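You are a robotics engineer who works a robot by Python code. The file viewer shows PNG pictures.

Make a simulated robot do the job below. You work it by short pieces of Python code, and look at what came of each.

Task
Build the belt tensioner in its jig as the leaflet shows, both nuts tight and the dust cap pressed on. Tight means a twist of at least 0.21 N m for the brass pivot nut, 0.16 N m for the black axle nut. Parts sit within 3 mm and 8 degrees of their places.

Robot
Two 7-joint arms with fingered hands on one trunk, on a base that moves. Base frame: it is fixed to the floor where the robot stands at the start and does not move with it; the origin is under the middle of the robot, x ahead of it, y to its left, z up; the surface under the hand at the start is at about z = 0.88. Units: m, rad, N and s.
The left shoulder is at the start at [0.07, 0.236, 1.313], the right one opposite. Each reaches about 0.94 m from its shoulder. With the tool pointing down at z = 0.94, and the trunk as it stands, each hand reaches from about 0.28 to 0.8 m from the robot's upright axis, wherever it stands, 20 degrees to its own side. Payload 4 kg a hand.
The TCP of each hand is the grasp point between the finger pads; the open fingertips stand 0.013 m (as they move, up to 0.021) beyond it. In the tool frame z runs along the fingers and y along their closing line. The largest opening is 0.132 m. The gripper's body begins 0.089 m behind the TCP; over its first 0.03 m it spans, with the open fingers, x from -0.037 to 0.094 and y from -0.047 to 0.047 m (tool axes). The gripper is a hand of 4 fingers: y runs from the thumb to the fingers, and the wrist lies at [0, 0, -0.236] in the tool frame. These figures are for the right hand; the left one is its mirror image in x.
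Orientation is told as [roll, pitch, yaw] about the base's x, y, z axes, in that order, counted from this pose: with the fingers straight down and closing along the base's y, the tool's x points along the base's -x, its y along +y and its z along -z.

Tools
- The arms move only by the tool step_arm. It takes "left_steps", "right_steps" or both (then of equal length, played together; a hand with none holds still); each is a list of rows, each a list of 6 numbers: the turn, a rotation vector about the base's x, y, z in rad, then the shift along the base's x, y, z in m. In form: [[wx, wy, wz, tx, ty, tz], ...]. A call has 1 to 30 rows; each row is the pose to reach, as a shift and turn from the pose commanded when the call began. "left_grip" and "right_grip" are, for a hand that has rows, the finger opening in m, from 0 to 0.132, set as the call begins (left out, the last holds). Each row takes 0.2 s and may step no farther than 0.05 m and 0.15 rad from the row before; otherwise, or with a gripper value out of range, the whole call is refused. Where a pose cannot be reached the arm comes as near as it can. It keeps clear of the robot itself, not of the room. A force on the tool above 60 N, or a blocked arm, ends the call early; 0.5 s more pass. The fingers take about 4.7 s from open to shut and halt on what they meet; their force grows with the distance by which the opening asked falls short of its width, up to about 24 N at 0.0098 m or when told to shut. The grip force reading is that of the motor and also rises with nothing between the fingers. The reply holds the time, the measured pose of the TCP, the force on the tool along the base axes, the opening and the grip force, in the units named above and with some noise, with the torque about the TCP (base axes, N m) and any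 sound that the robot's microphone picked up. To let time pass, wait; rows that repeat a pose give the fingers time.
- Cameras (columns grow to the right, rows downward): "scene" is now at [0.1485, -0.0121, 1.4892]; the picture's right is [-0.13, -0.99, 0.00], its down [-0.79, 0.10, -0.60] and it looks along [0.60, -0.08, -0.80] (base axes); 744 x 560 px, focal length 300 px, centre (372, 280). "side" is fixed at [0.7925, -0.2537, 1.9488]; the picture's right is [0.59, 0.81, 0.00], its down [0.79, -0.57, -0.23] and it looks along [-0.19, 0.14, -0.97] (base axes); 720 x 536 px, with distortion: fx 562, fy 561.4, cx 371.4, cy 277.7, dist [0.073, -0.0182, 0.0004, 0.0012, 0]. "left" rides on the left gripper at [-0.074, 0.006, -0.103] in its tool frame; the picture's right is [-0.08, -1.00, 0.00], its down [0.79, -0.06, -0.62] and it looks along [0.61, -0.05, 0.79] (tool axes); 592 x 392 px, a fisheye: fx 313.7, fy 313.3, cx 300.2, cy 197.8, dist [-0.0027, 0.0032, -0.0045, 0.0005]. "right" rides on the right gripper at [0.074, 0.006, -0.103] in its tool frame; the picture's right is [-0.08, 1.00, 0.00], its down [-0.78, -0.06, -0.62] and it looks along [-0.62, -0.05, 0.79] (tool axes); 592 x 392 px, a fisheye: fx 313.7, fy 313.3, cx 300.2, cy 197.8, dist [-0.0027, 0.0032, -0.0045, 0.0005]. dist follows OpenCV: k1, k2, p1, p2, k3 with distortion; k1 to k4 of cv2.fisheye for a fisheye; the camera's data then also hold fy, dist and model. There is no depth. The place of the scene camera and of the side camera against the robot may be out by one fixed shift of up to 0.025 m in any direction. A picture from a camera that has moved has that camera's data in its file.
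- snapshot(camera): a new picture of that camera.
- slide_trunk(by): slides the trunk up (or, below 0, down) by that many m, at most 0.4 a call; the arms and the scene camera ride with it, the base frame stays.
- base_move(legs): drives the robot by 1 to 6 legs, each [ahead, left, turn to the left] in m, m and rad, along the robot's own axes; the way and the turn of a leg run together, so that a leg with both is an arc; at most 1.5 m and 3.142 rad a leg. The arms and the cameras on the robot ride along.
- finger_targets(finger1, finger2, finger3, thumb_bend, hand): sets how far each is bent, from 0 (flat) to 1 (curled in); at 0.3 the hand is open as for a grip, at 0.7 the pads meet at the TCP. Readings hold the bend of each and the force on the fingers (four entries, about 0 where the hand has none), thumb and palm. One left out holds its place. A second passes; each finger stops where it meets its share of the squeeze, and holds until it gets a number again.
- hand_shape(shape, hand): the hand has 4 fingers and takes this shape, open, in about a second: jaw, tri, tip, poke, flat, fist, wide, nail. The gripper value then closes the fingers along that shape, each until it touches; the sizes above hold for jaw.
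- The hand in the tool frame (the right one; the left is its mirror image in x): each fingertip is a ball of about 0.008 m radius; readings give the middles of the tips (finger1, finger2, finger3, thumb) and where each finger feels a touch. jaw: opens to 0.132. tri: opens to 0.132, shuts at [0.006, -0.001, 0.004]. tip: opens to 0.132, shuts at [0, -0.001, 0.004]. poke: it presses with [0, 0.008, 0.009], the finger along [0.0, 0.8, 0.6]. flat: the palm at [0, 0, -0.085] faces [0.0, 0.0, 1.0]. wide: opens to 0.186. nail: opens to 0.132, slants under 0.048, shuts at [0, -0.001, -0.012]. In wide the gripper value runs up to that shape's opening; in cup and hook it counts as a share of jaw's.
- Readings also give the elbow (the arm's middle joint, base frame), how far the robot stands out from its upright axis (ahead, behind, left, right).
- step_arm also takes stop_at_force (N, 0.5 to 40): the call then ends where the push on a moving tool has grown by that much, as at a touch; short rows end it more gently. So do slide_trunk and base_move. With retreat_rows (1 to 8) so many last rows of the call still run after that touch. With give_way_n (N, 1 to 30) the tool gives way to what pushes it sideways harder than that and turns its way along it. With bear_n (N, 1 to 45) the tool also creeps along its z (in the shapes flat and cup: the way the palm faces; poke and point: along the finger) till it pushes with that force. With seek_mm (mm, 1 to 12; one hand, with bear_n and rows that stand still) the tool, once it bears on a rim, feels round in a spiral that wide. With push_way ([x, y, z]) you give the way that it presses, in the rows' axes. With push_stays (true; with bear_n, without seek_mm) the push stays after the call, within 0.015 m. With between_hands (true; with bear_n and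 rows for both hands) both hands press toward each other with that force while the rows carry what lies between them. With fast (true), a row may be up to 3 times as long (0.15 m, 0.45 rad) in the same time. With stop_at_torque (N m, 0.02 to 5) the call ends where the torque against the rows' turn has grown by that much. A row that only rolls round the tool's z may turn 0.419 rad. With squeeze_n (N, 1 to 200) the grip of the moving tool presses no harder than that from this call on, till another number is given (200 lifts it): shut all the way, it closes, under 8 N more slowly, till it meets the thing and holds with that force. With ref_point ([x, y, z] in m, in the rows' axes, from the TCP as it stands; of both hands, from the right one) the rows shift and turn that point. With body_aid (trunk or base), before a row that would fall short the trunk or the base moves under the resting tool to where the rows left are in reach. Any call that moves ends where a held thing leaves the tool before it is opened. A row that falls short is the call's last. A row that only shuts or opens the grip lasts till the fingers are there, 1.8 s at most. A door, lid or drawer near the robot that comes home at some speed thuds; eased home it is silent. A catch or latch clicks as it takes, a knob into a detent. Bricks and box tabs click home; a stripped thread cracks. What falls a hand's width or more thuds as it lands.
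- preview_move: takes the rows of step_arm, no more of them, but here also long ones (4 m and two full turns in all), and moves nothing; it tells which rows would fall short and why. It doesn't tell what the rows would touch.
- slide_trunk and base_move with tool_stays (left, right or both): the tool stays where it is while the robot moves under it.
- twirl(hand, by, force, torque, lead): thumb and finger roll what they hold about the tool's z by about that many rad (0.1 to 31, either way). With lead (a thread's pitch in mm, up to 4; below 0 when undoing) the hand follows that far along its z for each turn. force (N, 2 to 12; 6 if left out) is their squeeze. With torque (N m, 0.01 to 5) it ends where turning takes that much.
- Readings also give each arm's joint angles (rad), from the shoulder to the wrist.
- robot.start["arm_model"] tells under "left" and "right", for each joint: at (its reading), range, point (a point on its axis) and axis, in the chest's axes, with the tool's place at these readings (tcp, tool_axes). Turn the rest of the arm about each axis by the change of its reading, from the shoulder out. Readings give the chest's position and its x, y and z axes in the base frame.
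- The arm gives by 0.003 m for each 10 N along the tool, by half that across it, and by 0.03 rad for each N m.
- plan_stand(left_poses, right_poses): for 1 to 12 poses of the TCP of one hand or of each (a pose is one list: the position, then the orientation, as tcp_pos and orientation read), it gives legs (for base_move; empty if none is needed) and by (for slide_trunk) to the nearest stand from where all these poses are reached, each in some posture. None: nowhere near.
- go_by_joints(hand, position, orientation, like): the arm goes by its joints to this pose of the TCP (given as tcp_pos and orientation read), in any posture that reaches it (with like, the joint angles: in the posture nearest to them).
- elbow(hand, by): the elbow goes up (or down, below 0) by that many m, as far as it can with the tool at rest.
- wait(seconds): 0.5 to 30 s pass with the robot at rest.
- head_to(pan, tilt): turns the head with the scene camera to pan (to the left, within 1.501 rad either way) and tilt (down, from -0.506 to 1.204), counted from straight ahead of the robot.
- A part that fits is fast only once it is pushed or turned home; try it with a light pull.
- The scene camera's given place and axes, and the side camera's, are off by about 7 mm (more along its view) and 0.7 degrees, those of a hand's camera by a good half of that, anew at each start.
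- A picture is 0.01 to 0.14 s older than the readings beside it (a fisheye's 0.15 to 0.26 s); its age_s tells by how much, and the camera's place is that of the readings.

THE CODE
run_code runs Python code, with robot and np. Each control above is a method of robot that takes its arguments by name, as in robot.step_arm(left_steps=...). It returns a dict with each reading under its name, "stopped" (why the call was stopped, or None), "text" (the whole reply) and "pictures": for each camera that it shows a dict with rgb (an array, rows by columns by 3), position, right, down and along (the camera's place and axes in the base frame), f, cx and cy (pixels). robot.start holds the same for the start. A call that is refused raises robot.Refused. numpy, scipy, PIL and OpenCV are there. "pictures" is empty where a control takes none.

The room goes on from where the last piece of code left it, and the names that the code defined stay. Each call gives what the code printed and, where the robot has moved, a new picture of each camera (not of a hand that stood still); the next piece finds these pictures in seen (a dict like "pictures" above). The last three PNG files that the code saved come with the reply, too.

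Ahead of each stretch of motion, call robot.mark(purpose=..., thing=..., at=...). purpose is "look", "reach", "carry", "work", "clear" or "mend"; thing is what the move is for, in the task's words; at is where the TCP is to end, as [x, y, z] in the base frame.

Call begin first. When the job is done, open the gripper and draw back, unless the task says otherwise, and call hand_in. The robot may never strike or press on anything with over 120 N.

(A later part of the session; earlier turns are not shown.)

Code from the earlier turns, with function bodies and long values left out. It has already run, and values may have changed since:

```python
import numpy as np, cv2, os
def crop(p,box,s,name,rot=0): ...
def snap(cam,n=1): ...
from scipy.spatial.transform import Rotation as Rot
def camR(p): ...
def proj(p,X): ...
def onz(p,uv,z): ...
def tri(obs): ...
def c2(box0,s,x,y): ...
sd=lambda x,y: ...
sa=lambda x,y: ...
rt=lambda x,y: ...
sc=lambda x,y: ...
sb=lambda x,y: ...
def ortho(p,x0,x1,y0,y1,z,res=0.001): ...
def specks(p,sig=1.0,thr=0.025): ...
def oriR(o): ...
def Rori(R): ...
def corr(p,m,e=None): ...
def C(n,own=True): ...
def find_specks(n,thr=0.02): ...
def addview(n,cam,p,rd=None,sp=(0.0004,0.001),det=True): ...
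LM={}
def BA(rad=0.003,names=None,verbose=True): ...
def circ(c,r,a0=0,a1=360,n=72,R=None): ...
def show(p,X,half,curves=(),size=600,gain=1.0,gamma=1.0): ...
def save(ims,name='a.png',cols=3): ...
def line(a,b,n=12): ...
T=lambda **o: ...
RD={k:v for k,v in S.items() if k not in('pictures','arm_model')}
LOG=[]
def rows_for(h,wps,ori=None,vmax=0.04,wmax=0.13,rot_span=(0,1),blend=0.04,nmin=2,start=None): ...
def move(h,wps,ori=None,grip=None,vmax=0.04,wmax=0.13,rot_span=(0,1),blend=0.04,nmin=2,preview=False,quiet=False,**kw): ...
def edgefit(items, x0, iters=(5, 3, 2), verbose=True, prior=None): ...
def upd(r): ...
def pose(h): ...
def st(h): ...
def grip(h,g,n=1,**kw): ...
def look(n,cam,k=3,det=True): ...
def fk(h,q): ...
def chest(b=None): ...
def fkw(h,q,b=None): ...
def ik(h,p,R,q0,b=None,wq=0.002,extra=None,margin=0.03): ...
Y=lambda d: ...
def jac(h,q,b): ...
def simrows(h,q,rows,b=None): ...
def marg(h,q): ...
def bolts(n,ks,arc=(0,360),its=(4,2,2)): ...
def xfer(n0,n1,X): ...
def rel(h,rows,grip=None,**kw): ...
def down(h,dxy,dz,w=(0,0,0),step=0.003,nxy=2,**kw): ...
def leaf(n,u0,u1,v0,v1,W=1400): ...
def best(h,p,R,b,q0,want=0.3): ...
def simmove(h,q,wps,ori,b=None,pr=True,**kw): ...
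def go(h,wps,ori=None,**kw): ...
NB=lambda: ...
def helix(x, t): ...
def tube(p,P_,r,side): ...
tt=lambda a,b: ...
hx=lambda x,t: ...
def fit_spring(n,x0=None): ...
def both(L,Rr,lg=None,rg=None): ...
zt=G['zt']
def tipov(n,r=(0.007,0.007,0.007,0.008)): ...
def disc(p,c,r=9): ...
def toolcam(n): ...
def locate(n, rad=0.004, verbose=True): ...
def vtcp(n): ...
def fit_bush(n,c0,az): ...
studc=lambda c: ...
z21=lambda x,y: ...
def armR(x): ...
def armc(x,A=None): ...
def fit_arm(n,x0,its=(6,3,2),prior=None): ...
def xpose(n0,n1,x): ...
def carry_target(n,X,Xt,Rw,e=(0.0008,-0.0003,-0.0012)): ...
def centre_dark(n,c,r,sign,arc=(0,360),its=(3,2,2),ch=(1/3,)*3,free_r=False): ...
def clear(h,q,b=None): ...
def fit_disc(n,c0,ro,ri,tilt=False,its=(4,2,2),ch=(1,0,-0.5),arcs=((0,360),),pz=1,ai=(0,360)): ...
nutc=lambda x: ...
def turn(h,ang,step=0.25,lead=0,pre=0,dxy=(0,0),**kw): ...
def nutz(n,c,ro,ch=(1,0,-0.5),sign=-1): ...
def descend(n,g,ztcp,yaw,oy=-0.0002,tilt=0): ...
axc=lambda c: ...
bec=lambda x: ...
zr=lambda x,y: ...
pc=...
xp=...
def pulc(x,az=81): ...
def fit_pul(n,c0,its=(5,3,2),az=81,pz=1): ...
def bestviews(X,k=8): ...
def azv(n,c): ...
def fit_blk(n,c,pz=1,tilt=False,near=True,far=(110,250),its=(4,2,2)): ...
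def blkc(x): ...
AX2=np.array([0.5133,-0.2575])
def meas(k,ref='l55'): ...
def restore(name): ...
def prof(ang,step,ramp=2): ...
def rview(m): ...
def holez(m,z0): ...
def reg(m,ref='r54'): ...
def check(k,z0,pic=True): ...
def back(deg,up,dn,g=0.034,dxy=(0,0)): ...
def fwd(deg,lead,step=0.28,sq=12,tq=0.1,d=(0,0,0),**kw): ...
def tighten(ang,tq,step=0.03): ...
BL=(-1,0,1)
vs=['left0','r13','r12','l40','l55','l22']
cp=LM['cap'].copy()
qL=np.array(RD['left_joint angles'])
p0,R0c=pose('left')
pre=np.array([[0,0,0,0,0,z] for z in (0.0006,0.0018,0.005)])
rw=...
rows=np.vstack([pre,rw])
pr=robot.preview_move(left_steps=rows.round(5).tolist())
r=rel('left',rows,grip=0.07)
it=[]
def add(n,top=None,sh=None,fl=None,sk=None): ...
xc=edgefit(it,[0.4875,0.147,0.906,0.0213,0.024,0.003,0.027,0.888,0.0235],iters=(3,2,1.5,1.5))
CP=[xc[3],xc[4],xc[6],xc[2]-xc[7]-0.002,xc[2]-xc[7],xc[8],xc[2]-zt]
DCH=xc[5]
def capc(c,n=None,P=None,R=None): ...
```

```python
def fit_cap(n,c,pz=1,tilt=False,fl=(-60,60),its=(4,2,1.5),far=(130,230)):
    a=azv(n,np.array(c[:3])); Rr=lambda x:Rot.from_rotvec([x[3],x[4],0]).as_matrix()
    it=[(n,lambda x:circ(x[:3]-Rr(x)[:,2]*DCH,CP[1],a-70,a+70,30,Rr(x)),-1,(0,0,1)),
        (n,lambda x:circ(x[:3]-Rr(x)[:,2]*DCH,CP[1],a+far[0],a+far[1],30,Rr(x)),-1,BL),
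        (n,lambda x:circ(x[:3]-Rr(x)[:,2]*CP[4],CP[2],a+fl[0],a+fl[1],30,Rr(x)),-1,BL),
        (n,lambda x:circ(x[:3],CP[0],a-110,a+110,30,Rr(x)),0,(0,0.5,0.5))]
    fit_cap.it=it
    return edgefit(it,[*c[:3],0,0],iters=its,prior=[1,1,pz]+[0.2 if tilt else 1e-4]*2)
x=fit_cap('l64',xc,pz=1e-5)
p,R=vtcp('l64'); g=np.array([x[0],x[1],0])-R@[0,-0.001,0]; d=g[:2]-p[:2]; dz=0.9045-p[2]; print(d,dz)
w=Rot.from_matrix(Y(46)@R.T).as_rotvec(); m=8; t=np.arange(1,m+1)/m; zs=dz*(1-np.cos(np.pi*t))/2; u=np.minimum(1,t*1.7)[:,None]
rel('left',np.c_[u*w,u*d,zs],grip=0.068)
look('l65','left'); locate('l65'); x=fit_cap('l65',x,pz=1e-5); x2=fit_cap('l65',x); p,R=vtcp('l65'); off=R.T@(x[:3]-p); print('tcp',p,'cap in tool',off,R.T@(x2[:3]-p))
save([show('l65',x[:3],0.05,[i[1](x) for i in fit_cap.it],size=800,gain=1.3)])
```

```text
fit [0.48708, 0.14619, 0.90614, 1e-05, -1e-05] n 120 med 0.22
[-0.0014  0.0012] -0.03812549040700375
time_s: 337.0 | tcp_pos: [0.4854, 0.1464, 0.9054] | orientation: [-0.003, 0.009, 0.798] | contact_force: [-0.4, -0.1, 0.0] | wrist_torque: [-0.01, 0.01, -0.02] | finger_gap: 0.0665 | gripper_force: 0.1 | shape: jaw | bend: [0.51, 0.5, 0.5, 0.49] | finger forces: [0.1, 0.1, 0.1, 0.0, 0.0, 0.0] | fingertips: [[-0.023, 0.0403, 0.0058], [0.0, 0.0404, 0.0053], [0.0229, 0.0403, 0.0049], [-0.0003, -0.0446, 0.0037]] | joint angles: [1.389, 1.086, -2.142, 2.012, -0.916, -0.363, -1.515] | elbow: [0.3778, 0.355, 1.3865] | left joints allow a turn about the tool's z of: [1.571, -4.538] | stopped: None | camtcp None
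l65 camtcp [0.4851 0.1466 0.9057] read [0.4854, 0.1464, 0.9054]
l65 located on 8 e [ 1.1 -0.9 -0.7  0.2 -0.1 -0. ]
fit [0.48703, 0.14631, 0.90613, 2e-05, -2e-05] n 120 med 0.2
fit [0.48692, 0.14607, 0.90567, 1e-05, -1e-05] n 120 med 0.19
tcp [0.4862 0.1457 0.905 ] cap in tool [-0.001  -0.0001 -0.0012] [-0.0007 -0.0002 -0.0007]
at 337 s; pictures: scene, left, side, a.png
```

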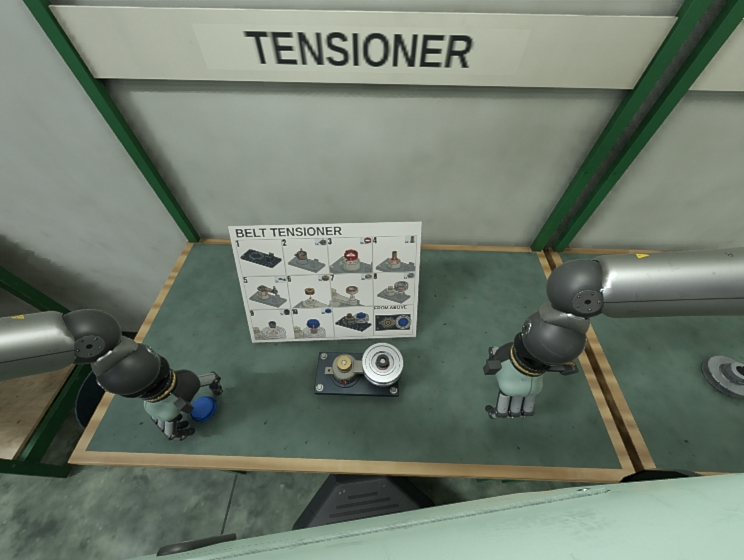

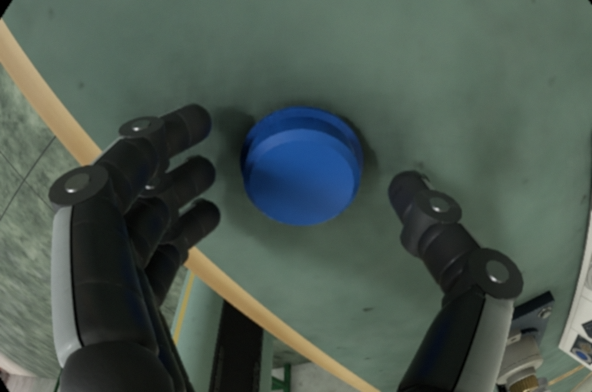

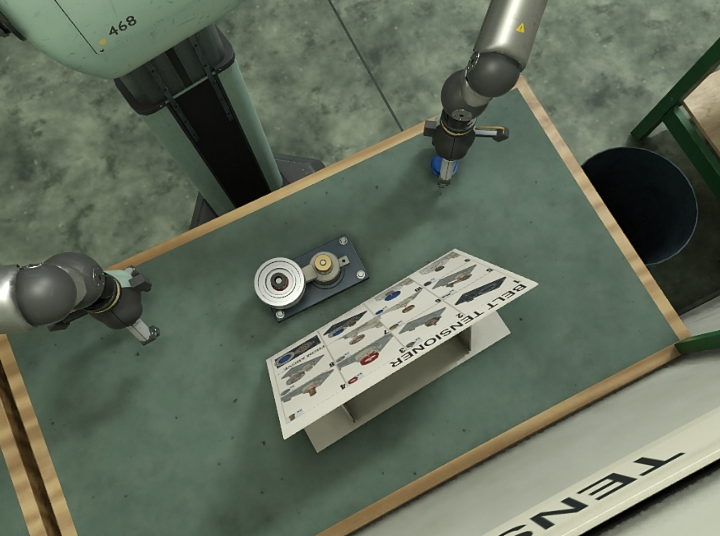

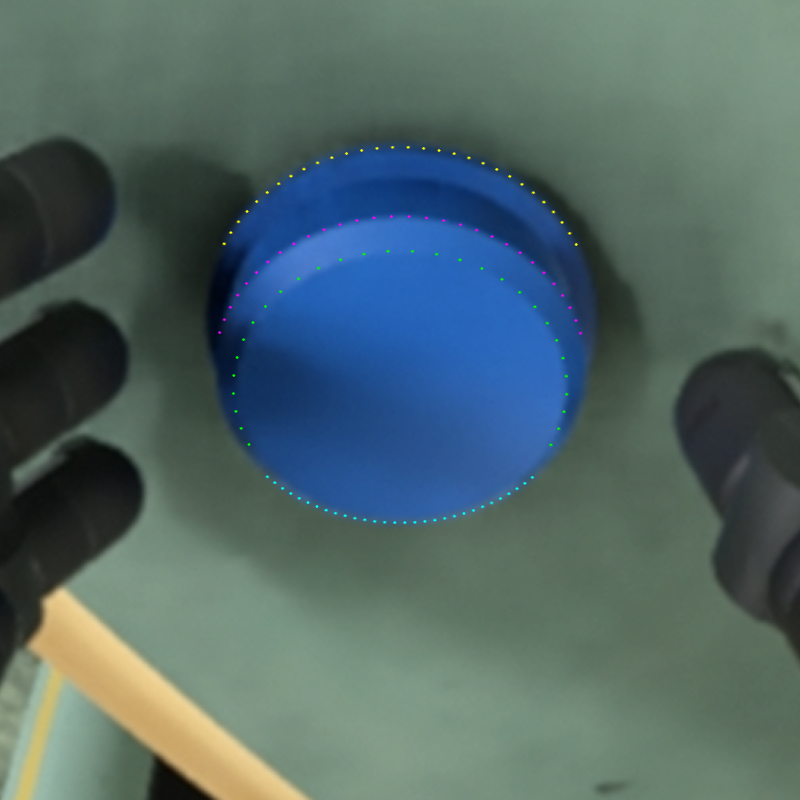

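```python
d=[0.0004,0.0004,-0.0007]
rel('left',[d]*7,grip=0.0,squeeze_n=20)
look('l66','left'); locate('l66'); x66=fit_cap('l66',x,tilt=True,far=(150,215)); p,R=vtcp('l66'); print('tcp',p,'cap in tool',R.T@(x66[:3]-p))
save([show('l66',x66[:3],0.05,[i[1](x66) for i in fit_cap.it],size=800,gain=1.3)])
```

```text
time_s: 340.9 | tcp_pos: [0.4843, 0.1472, 0.9052] | orientation: [-0.001, 0.006, 0.803] | contact_force: [0.1, 0.4, 0.3] | mean force: [-0.15, 0.16, -0.19] | wrist_torque: [0.0, 0.02, 0.02] | finger_gap: 0.0349 | gripper_force: 19.9 | shape: jaw | bend: [0.65, 0.58, 0.65, 0.56] | finger forces: [6.0, 5.6, 5.3, 0.0, 17.5, 0.0] | fingertips: [[-0.0228, 0.0164, 0.0055], [0.0002, 0.0273, 0.0051], [0.0235, 0.0156, 0.0049], [0.0, -0.0312, 0.003]] | touch: [[-0.0188, 0.0126, 0.0044], [-0.0002, 0.0223, 0.0051], [0.0179, 0.0134, 0.0051], [0.0003, -0.0252, 0.0034]] | joint angles: [1.388, 1.086, -2.142, 2.011, -0.913, -0.365, -1.515] | elbow: [0.3778, 0.355, 1.3865] | left joints allow a turn about the tool's z of: [1.571, -4.538] | stopped: None | camtcp None
l66 camtcp [0.4859 0.1459 0.9053] read [0.4843, 0.1472, 0.9052]
l66 located on 10 e [ 0.4  0.5 -1.4  0.7 -1.9  0.1]
fit [0.48696, 0.14592, 0.90625, -0.0097, -0.00014] n 101 med 0.12
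tcp [0.4865 0.1465 0.9037] cap in tool [ 0.0001 -0.0007 -0.0025]
at 341 s; pictures: scene, left, side, a.png
```

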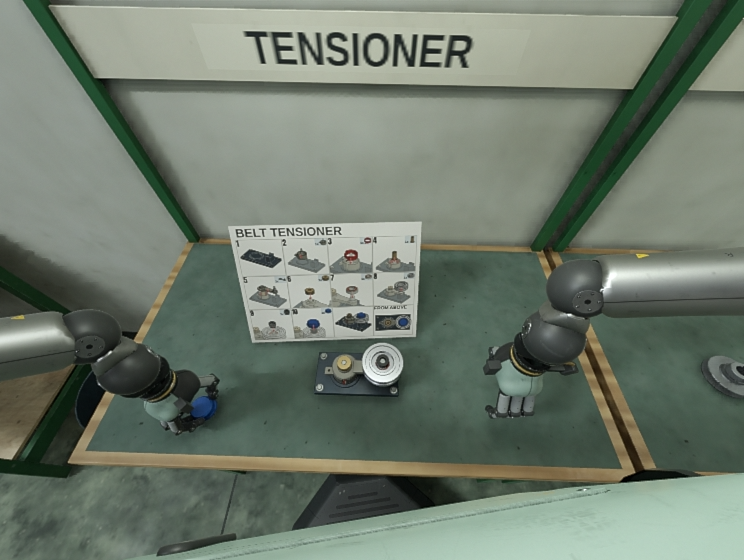

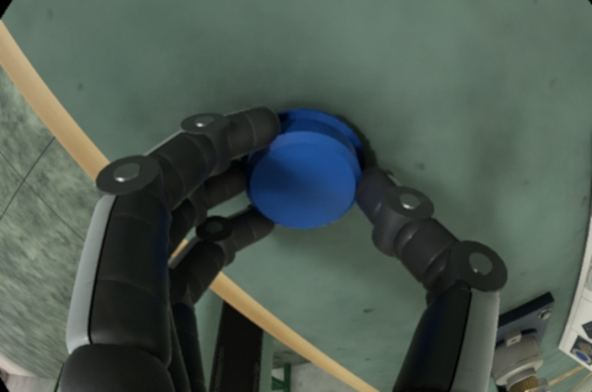

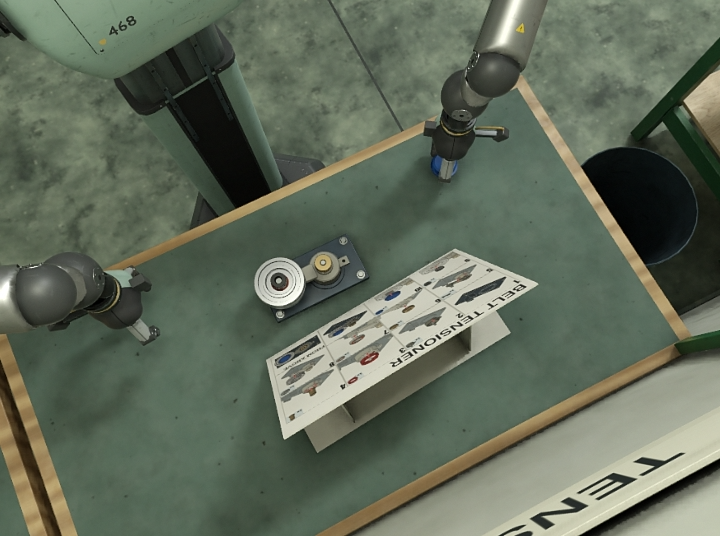

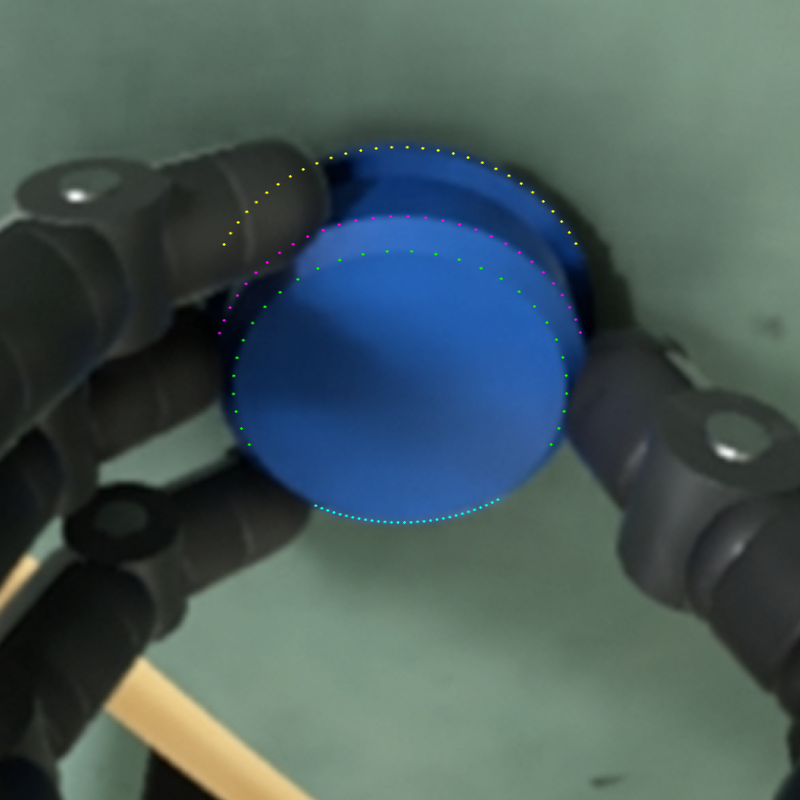

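```python
robot.mark(purpose='carry',thing='dust cap',at=[AX2[0],AX2[1],0.986])
pt,Rt=carry_target('l66',x66[:3],[AX2[0],AX2[1],1.002],np.eye(3),e=(0.0005,0.0012,-0.0005)); print(pt)
p0=pose('left')[0]
go('left',[[p0[0],p0[1],0.95],[0.503,-0.09,1.024],[pt[0],pt[1],1.026],pt],Rt,vmax=0.035,blend=0.03)
look('l67','left'); locate('l67'); x67=fit_cap('l67',np.ravel(xfer('l66','l67',x66[:3])),tilt=True,far=(150,215),fl=(-60,15),pz=0.0005); print(xfer('l66','l67',x66[:3]))
rview('r67'); reg('r67')
def fit_rim(n,c0=None):
    a=azv(n,np.array([*AX2,0.96])); c0=[*AX2,0.968] if c0 is None else c0
    fit_rim.it=[(n,lambda x,s=s:circ(x[:3],0.045,a+s[0],a+s[1],20),-1) for s in fit_rim.arcs]
    return edgefit(fit_rim.it,c0,iters=(5,3,2))
save([show('l67',[*AX2,0.975],0.055,[i[1](x67) for i in fit_cap.it[:3]]+[circ([*AX2,0.968],0.045),circ([*AX2,0.969],0.0245)],size=900,gain=1.2),show('r67',[*AX2,0.972],0.05,capc(x67)[3:]+[circ([*AX2,0.969],0.0245)],size=900,gain=1.3,gamma=0.8)],cols=2)
```

```text
[ 0.5123 -0.2582  1.    ]
time_s: 345.4 | tcp_pos: [0.5119, -0.2579, 1.0014] | orientation: [-0.005, 0.002, 0.801] | contact_force: [-0.4, -0.3, -0.4] | wrist_torque: [-0.01, -0.02, -0.02] | finger_gap: 0.0349 | gripper_force: 19.3 | shape: jaw | bend: [0.65, 0.58, 0.65, 0.56] | finger forces: [6.3, 5.5, 5.2, 0.0, 17.8, 0.1] | fingertips: [[-0.0228, 0.0164, 0.0055], [0.0002, 0.0273, 0.0051], [0.0235, 0.0156, 0.0049], [0.0, -0.0312, 0.003]] | touch: [[-0.0187, 0.0125, 0.0052], [-0.0002, 0.0216, 0.0056], [0.0178, 0.0139, 0.0054], [0.0002, -0.0262, 0.0031]] | joint angles: [1.567, -0.07, -1.96, 1.717, -1.18, -0.066, -0.564] | elbow: [0.5407, 0.0044, 1.4228] | left joints allow a turn about the tool's z of: [2.618, -3.665] | stopped: None | camtcp None
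l67 camtcp [ 0.513  -0.2581  1.0006] read [0.5119, -0.2579, 1.0014]
l67 located on 17 e [ 1.5 -1.1 -0.9  0.8  0.1  1.1]
fit [0.51509, -0.2596, 1.00191, -0.00121, -0.00256] n 101 med 0.18
[ 0.5151 -0.2596  1.002 ]
r67 camtcp [ 0.423  -0.4776  0.9788] read [0.423, -0.4789, 0.9786]
r67 0.99 [0.12 0.01]
at 345 s; pictures: scene, left, side, a.png
```

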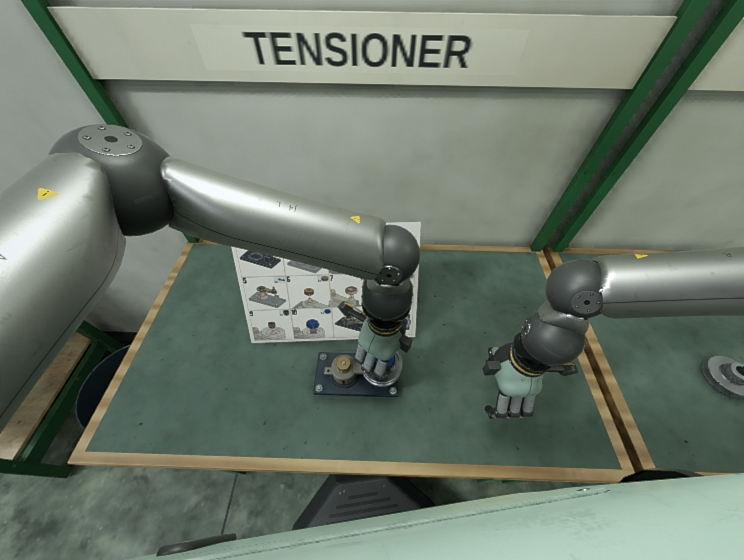

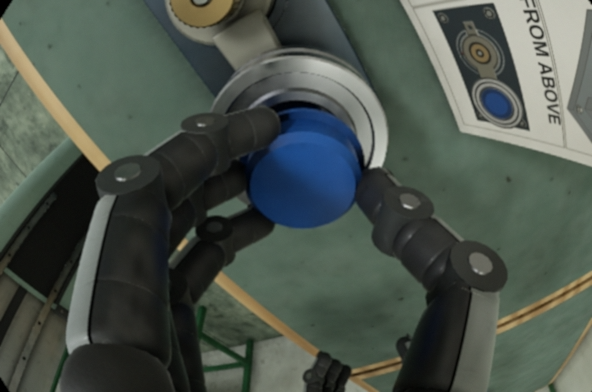

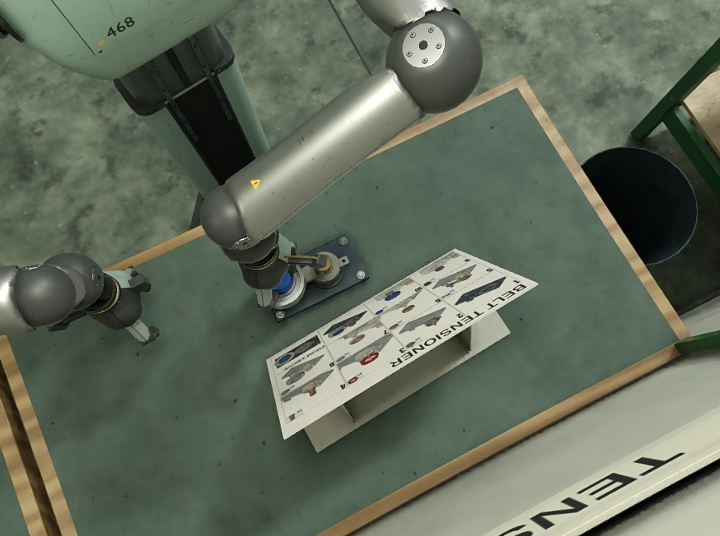

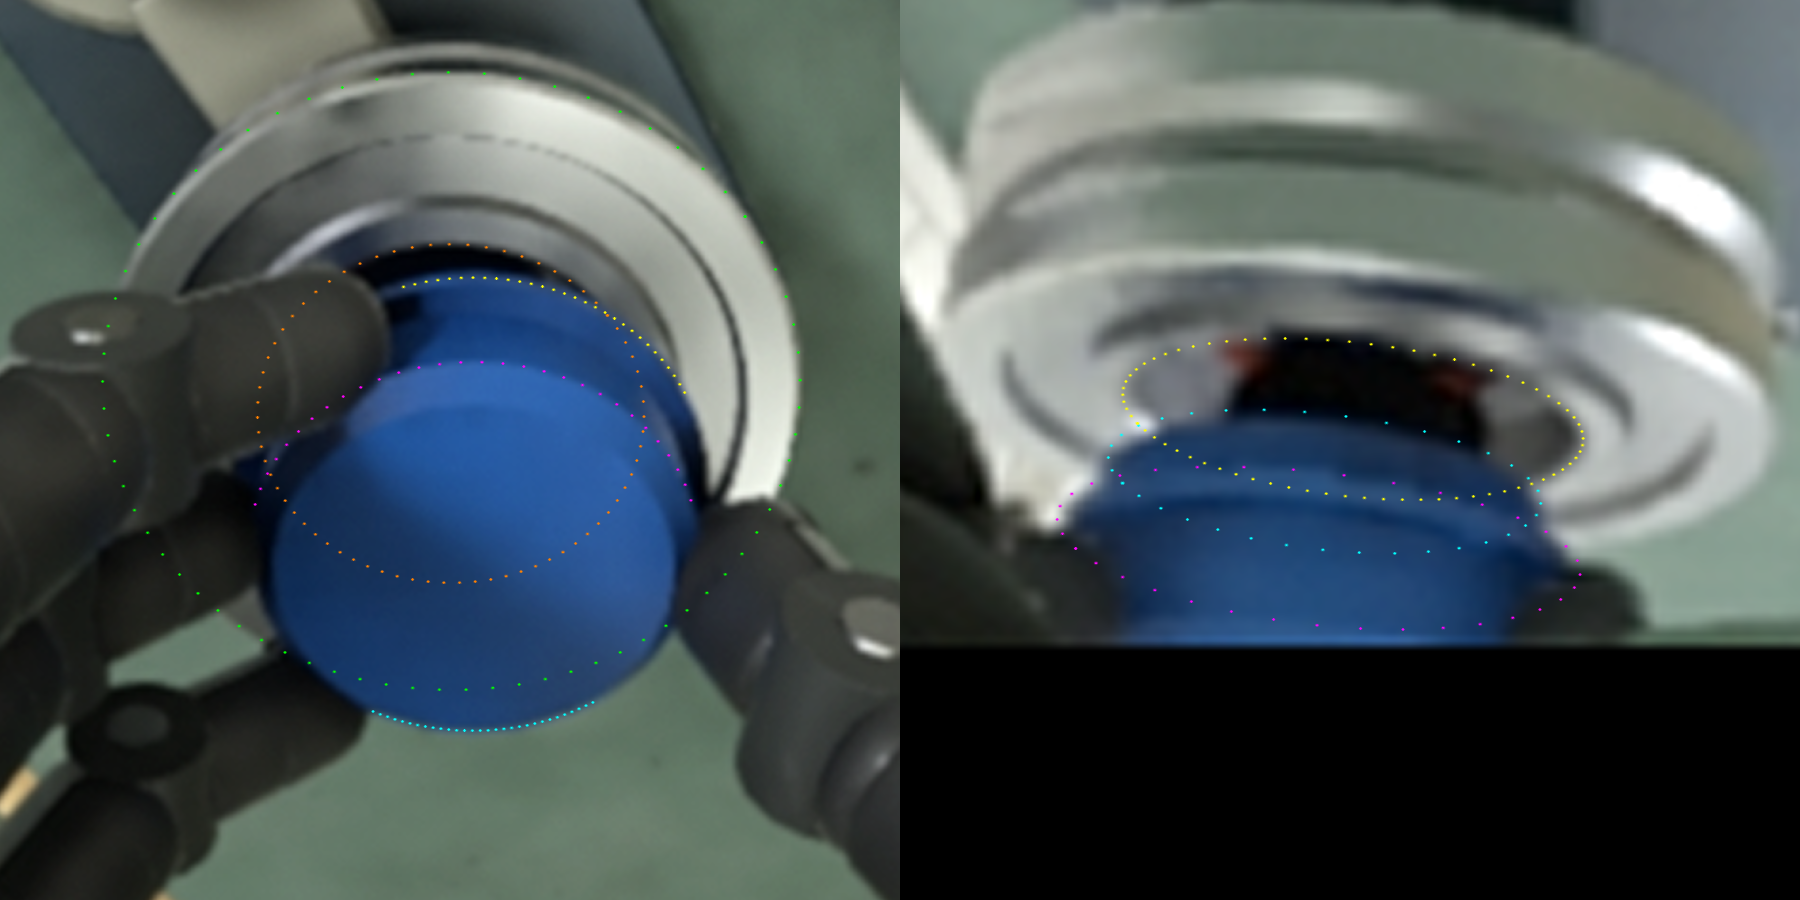

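```python
down('left',(-0.0017,0.0019),-0.011,step=0.0016,stop_at_force=4)
def capcheck(k,prev,xprev):
    n=f'l{k}'; m=f'r{k}'
    look(n,'left'); locate(n); X=np.ravel(xfer(prev,n,xprev[:3])); x=fit_cap(n,X,tilt=True,far=(150,215),fl=(-60,15),pz=0.0005); print('rigid',X,'tcp',vtcp(n)[0])
    rview(m); reg(m)
    save([show(n,[*AX2,0.975],0.055,[i[1](x) for i in fit_cap.it[:3]]+[circ([*AX2,0.968],0.045),circ([*AX2,0.969],0.029)],size=900,gain=1.2),show(m,[*AX2,0.972],0.05,[capc(x)[0],circ([*AX2,0.969],0.027,n=36)],size=900,gain=1.3,gamma=0.8)],cols=2)
    return x
x68=capcheck(68,'l67',x67)
```

```text
time_s: 347.1 | tcp_pos: [0.5109, -0.255, 0.991] | orientation: [-0.005, 0.0, 0.801] | contact_force: [-0.7, -1.3, 2.6] | wrist_torque: [0.05, 0.01, -0.01] | finger_gap: 0.0349 | gripper_force: 19.8 | shape: jaw | bend: [0.65, 0.58, 0.65, 0.56] | finger forces: [7.5, 5.7, 5.5, 0.0, 18.3, 0.1] | fingertips: [[-0.0228, 0.0164, 0.0055], [0.0004, 0.0276, 0.0052], [0.0235, 0.0156, 0.0049], [0.0, -0.0312, 0.003]] | touch: [[-0.0189, 0.0129, 0.0071], [0.0003, 0.0214, 0.0051], [0.0174, 0.0133, 0.0051], [-0.0005, -0.0247, 0.0028]] | joint angles: [1.55, -0.07, -1.977, 1.707, -1.168, -0.082, -0.574] | elbow: [0.5413, 0.0033, 1.4156] | left joints allow a turn about the tool's z of: [2.618, -3.665] | stopped: None | camtcp None
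l68 camtcp [ 0.511  -0.2568  0.9907] read [0.5109, -0.255, 0.991]
l68 located on 21 e [ 2.1  0.8 -0.6  2.3  0.5 -0.1]
fit [0.51356, -0.25644, 0.9926, 0.0029, -0.00363] n 112 med 0.18
rigid [ 0.5136 -0.2564  0.9925] tcp [ 0.513  -0.2557  0.99  ]
r68 camtcp [ 0.4227 -0.4778  0.9788] read [0.4227, -0.479, 0.9787]
r68 0.95 [-0.15  0.39]
at 347 s; pictures: scene, left, side, a.png
```

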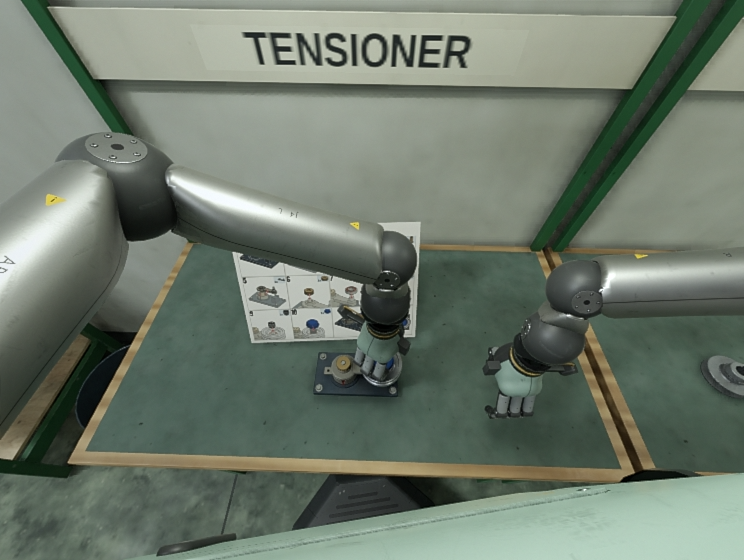

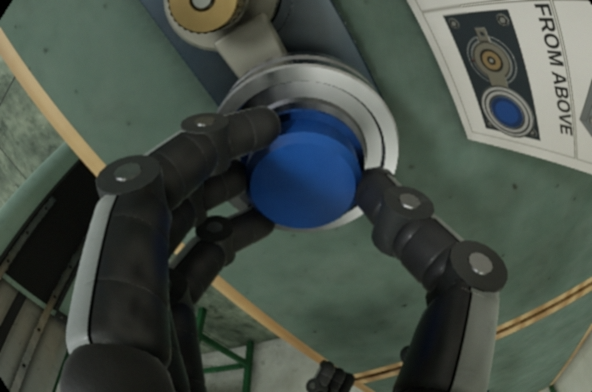

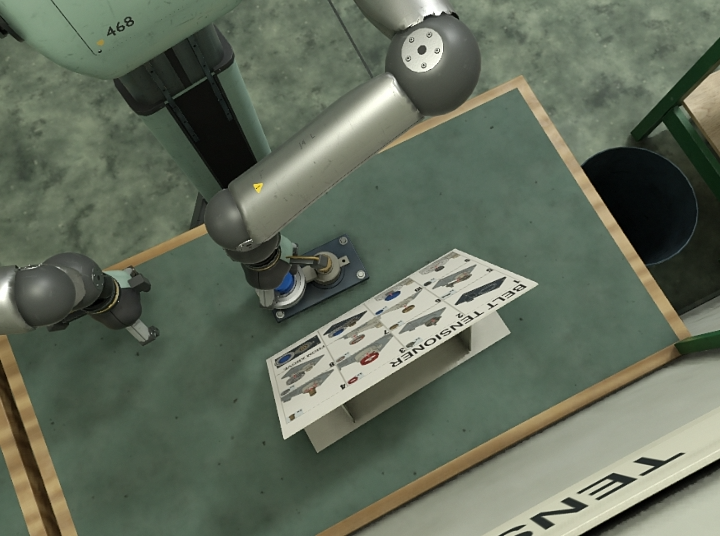

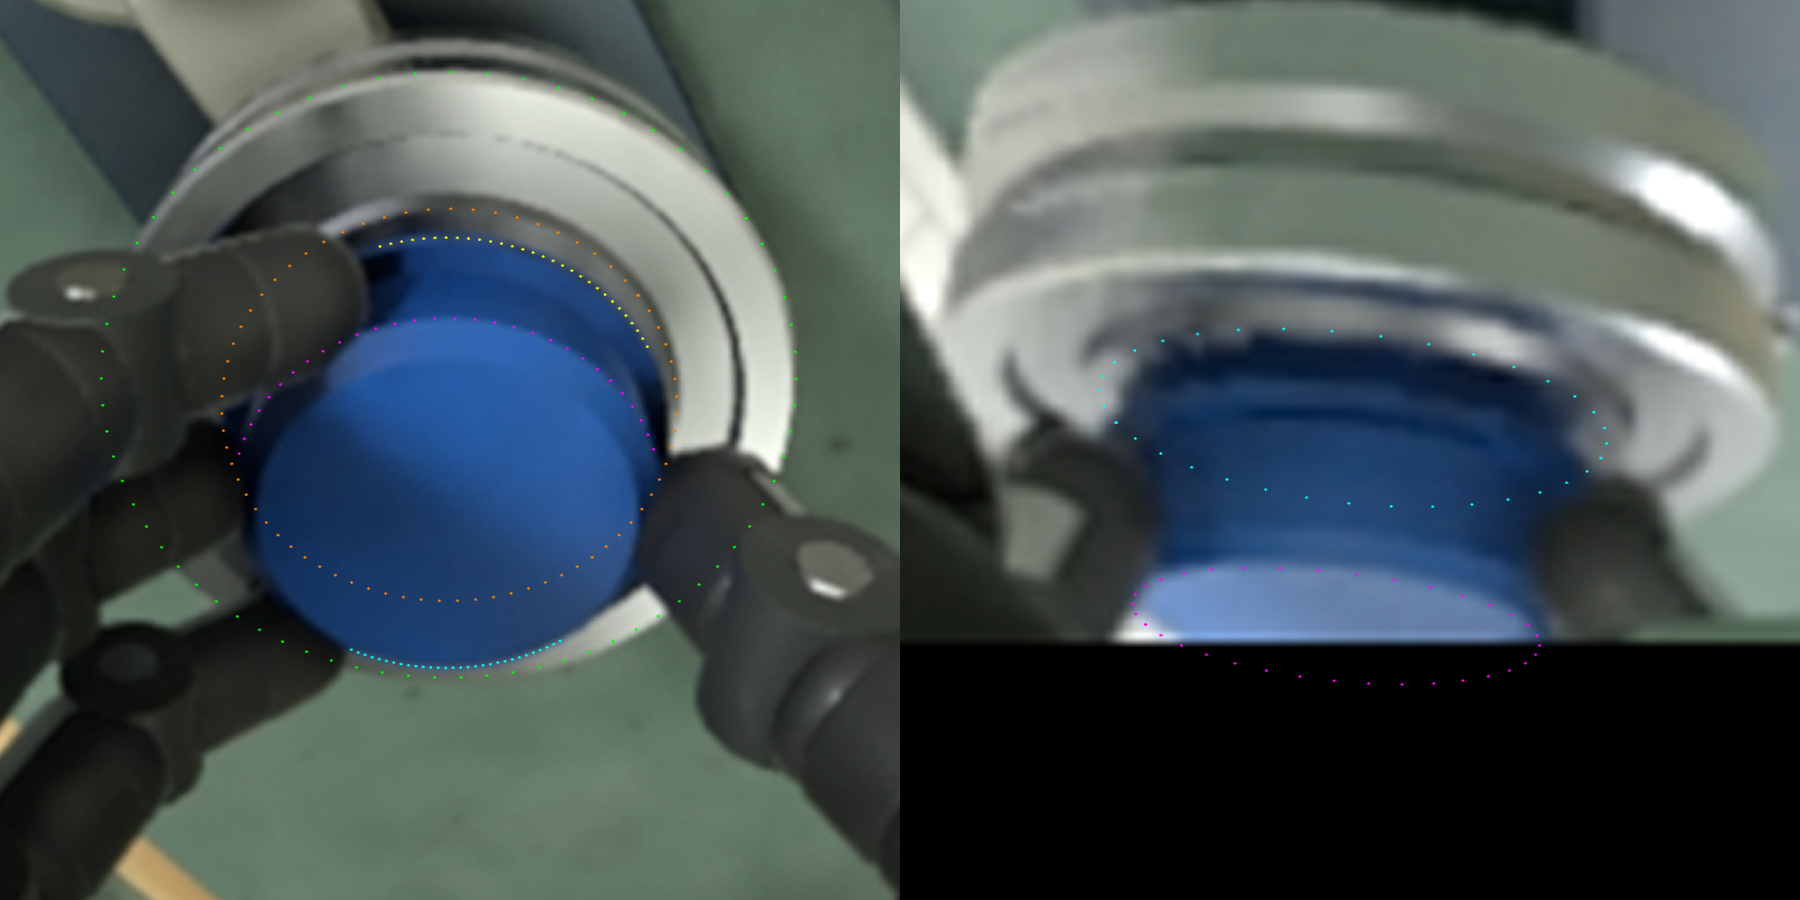

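```python
robot.mark(purpose='work',thing='dust cap',at=[AX2[0],AX2[1],0.985])
zs=np.r_[0,-np.arange(1,11)*0.0009]
r=rel('left',[[-0.0002,-0.0007,z] for z in zs],stop_at_force=18)
print([l for l in r['text'].split('\n') if 'sound' in l.lower() or 'click' in l.lower()])
x69=capcheck(69,'l68',x68)
```

```text
time_s: 349.6 | tcp_pos: [0.5108, -0.2555, 0.9846] | orientation: [-0.005, 0.0, 0.801] | contact_force: [0.0, 0.2, 11.5] | wrist_torque: [0.16, 0.01, 0.03] | finger_gap: 0.0354 | gripper_force: 19.6 | shape: jaw | bend: [0.65, 0.58, 0.65, 0.56] | finger forces: [11.8, 5.9, 5.6, 0.1, 19.9, 0.0] | fingertips: [[-0.0228, 0.0164, 0.0055], [0.0004, 0.0276, 0.0052], [0.0235, 0.0156, 0.0049], [0.0, -0.0312, 0.003]] | touch: [[-0.0183, 0.0136, 0.0089], [-0.0001, 0.0218, 0.0047], [0.0177, 0.0131, 0.0054], [-0.0002, -0.0255, 0.0024]] | joint angles: [1.538, -0.075, -1.984, 1.693, -1.162, -0.089, -0.579] | elbow: [0.5394, 0.0008, 1.4159] | left joints allow a turn about the tool's z of: [2.618, -3.665] | heard: snap | stopped: None | camtcp None
[]
l69 camtcp [ 0.5106 -0.2551  0.9855] read [0.5108, -0.2555, 0.9846]
l69 located on 20 e [ 2.  -1.5 -1.   0.9 -0.5  1.1]
fit [0.51314, -0.25713, 0.98717, -0.01465, 0.00407] n 111 med 0.18
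rigid [ 0.5131 -0.2571  0.987 ] tcp [ 0.5127 -0.2565  0.9844]
r69 camtcp [ 0.4225 -0.4776  0.9788] read [0.4226, -0.4788, 0.9786]
r69 0.97 [-0.24  0.04]
at 350 s; pictures: scene, left, side, a.png
```

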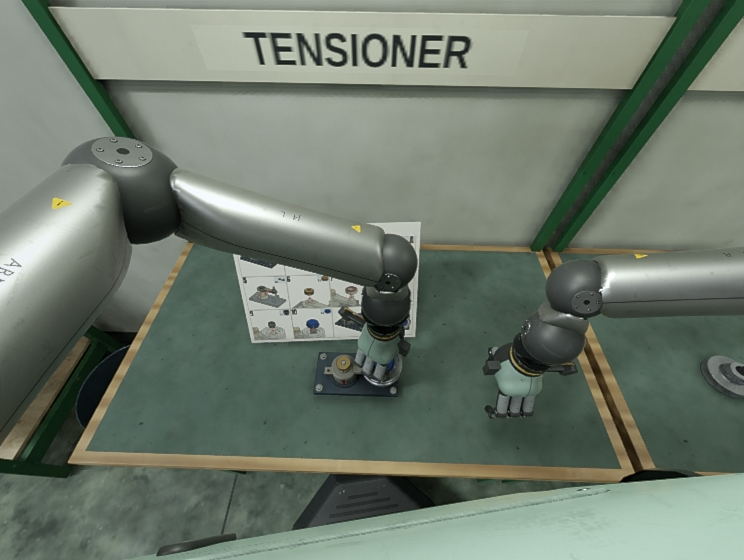

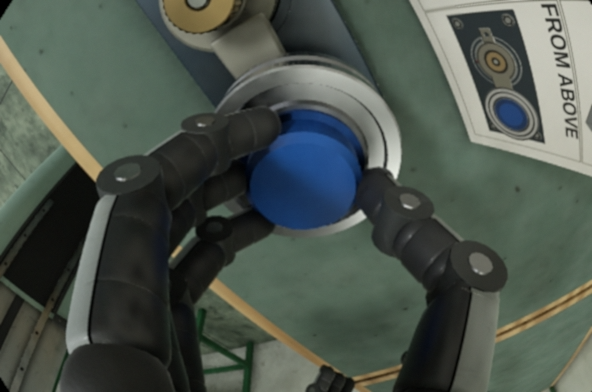

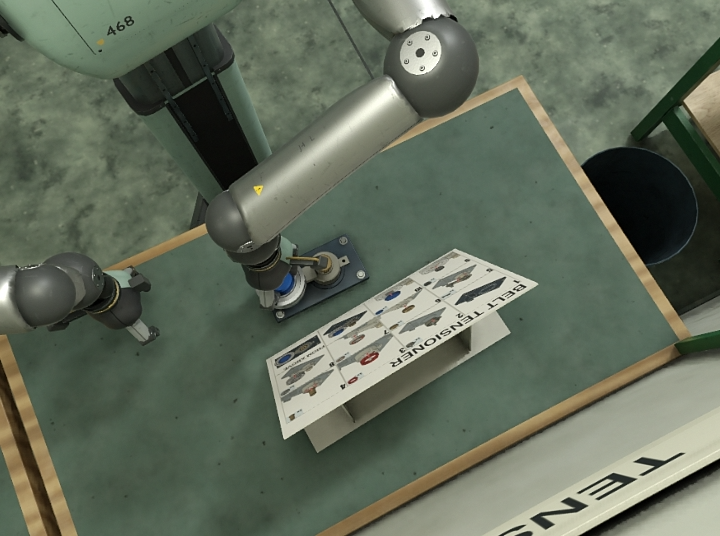

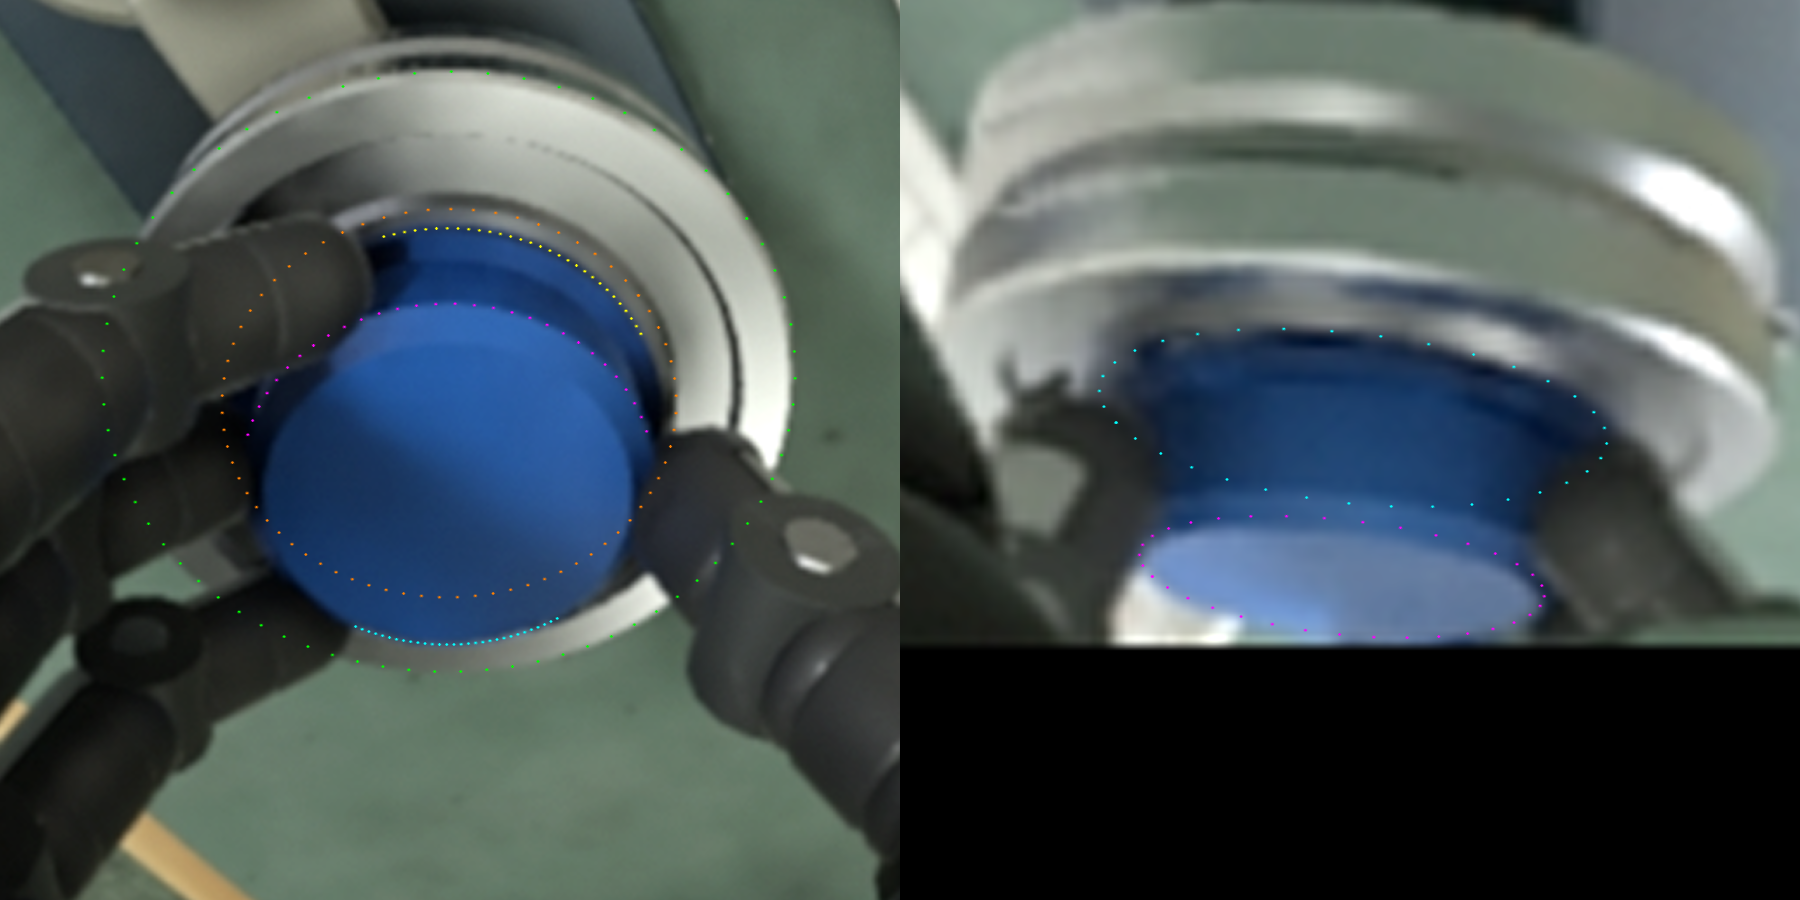

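```python
for r in LOG:
    h=[l for l in r['text'].split('\n') if 'heard' in l]
    if h: print(r['time_s'],h,r.get('left_tcp_pos'),r.get('right_tcp_pos'))
for r in LOG:
    if 228<r['time_s']<255: print(r['time_s'],r['left_tcp_pos'],r['left_contact_force'],r['left_finger_gap'],r['stopped'])
print(xp,pc)
save([leaf('l54',0.5,1,0.33,0.64,W=1000),leaf('r5',0.5,1,0.33,0.64,W=1000)],'a.png',cols=1)
```

```text
349.6 ['heard: snap'] [0.5108, -0.2555, 0.9846] [0.4226, -0.4788, 0.9786]
229.9 [0.5118, -0.2562, 0.9935] [-0.8, -0.3, -0.5] 0.0343 None
231.1 [0.5114, -0.2569, 0.9737] [-0.2, -1.2, -1.1] 0.0343 None
234.2 [0.5102, -0.2578, 0.9586] [-0.1, -0.9, -0.7] 0.0342 stopped in row 13 (left hand): the force on the tool changed by as much as was asked; the commanded pose now lies on the row's line, as far along as the tool got
235.1 [0.5105, -0.2576, 0.9583] [0.5, -1.1, 0.9] 0.131 None
239.8 [0.8283, 0.2258, 0.9611] [0.4, -0.1, -0.4] 0.1143 None
241.9 [0.8257, 0.2275, 0.9011] [-0.8, 0.4, 0.1] 0.1143 None
244.4 [0.8271, 0.2277, 0.9021] [1.0, 0.2, 0.2] 0.0779 None
249.0 [0.5107, -0.2594, 1.0017] [-0.8, 0.2, -3.5] 0.0775 None
250.9 [0.5122, -0.2582, 0.9823] [0.7, 0.6, -3.6] 0.0775 None
254.0 [0.512, -0.2577, 0.9612] [0.1, 0.0, 1.6] 0.0774 None
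254.9 [0.5123, -0.2575, 0.9587] [1.0, 0.6, 0.5] 0.1319 None
[0.8286 0.228  0.0447 0.9026 0.0155] [0.8281 0.2276 0.9105 0.0448]
at 350 s; pictures: a.png
```

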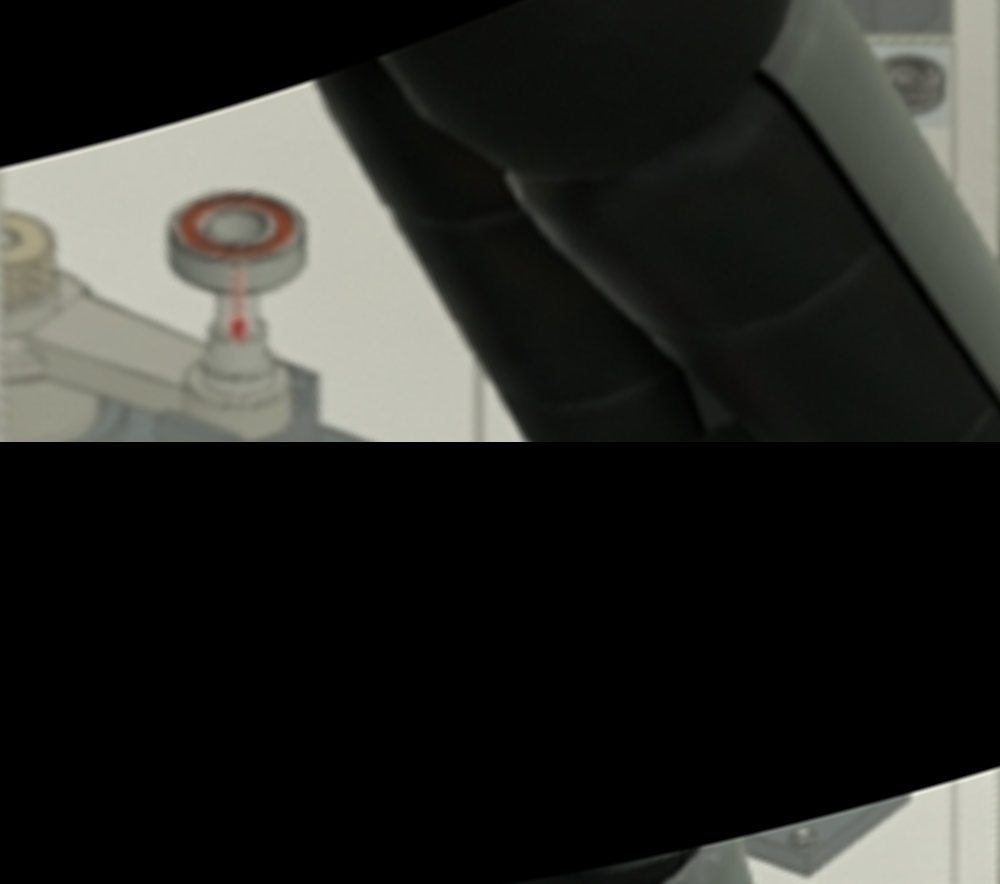

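```python
r=rel('left',[[0,0,-0.001],[0,0,-0.002],[0,0,-0.002]])
r=rel('left',[[0,0,z] for z in (0.0015,0.0035,0.005,0.006,0.0065,0.0065,0.0065,0.0065)])
x70=capcheck(70,'l69',x69)
```

```text
time_s: 350.3 | tcp_pos: [0.5107, -0.2556, 0.9843] | orientation: [-0.006, -0.003, 0.801] | contact_force: [-1.0, 0.7, 17.6] | wrist_torque: [0.2, 0.0, 0.01] | finger_gap: 0.036 | gripper_force: 20.0 | shape: jaw | bend: [0.65, 0.59, 0.65, 0.56] | finger forces: [14.4, 6.2, 6.7, 0.1, 20.8, 0.1] | fingertips: [[-0.0228, 0.0164, 0.0055], [0.0, 0.0269, 0.0044], [0.0228, 0.0158, 0.0033], [0.0, -0.0312, 0.003]] | touch: [[-0.0186, 0.014, 0.0099], [0.0002, 0.0215, 0.0044], [0.0173, 0.0129, 0.0058], [-0.0006, -0.0257, 0.0034]] | joint angles: [1.538, -0.079, -1.986, 1.688, -1.162, -0.087, -0.581] | elbow: [0.5427, 0.0019, 1.4118] | left joints allow a turn about the tool's z of: [2.618, -3.665] | stopped: None | camtcp None
time_s: 352.0 | tcp_pos: [0.5109, -0.2557, 0.9848] | orientation: [-0.005, 0.001, 0.798] | contact_force: [0.1, 0.2, 3.0] | mean force: [-0.36, 0.1, 2.72] | wrist_torque: [0.05, -0.01, -0.03] | finger_gap: 0.0352 | gripper_force: 20.1 | shape: jaw | bend: [0.65, 0.58, 0.65, 0.56] | finger forces: [8.1, 6.0, 5.8, 0.0, 18.9, 0.0] | fingertips: [[-0.0228, 0.0164, 0.0055], [0.0, 0.0269, 0.0044], [0.0236, 0.0162, 0.0049], [0.0, -0.0312, 0.003]] | touch: [[-0.0189, 0.0126, 0.0081], [0.0002, 0.0221, 0.0039], [0.0179, 0.0135, 0.0053], [-0.0003, -0.0248, 0.0037]] | joint angles: [1.539, -0.075, -1.983, 1.695, -1.164, -0.087, -0.579] | elbow: [0.5392, 0.0039, 1.4122] | left joints allow a turn about the tool's z of: [2.618, -3.665] | stopped: None | camtcp None
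l70 camtcp [ 0.5105 -0.2552  0.9857] read [0.5109, -0.2557, 0.9848]
l70 located on 18 e [ 2.  -1.9 -1.5  1.5 -0.4  0.7]
fit [0.51317, -0.25755, 0.98669, -0.00567, 0.00454] n 109 med 0.19
rigid [ 0.5132 -0.2575  0.9868] tcp [ 0.5127 -0.2569  0.9841]
r70 camtcp [ 0.4229 -0.4777  0.979 ] read [0.4222, -0.4767, 0.9807]
r70 0.98 [ 0.05 -0.03]
at 352 s; pictures: scene, side, a.png
```

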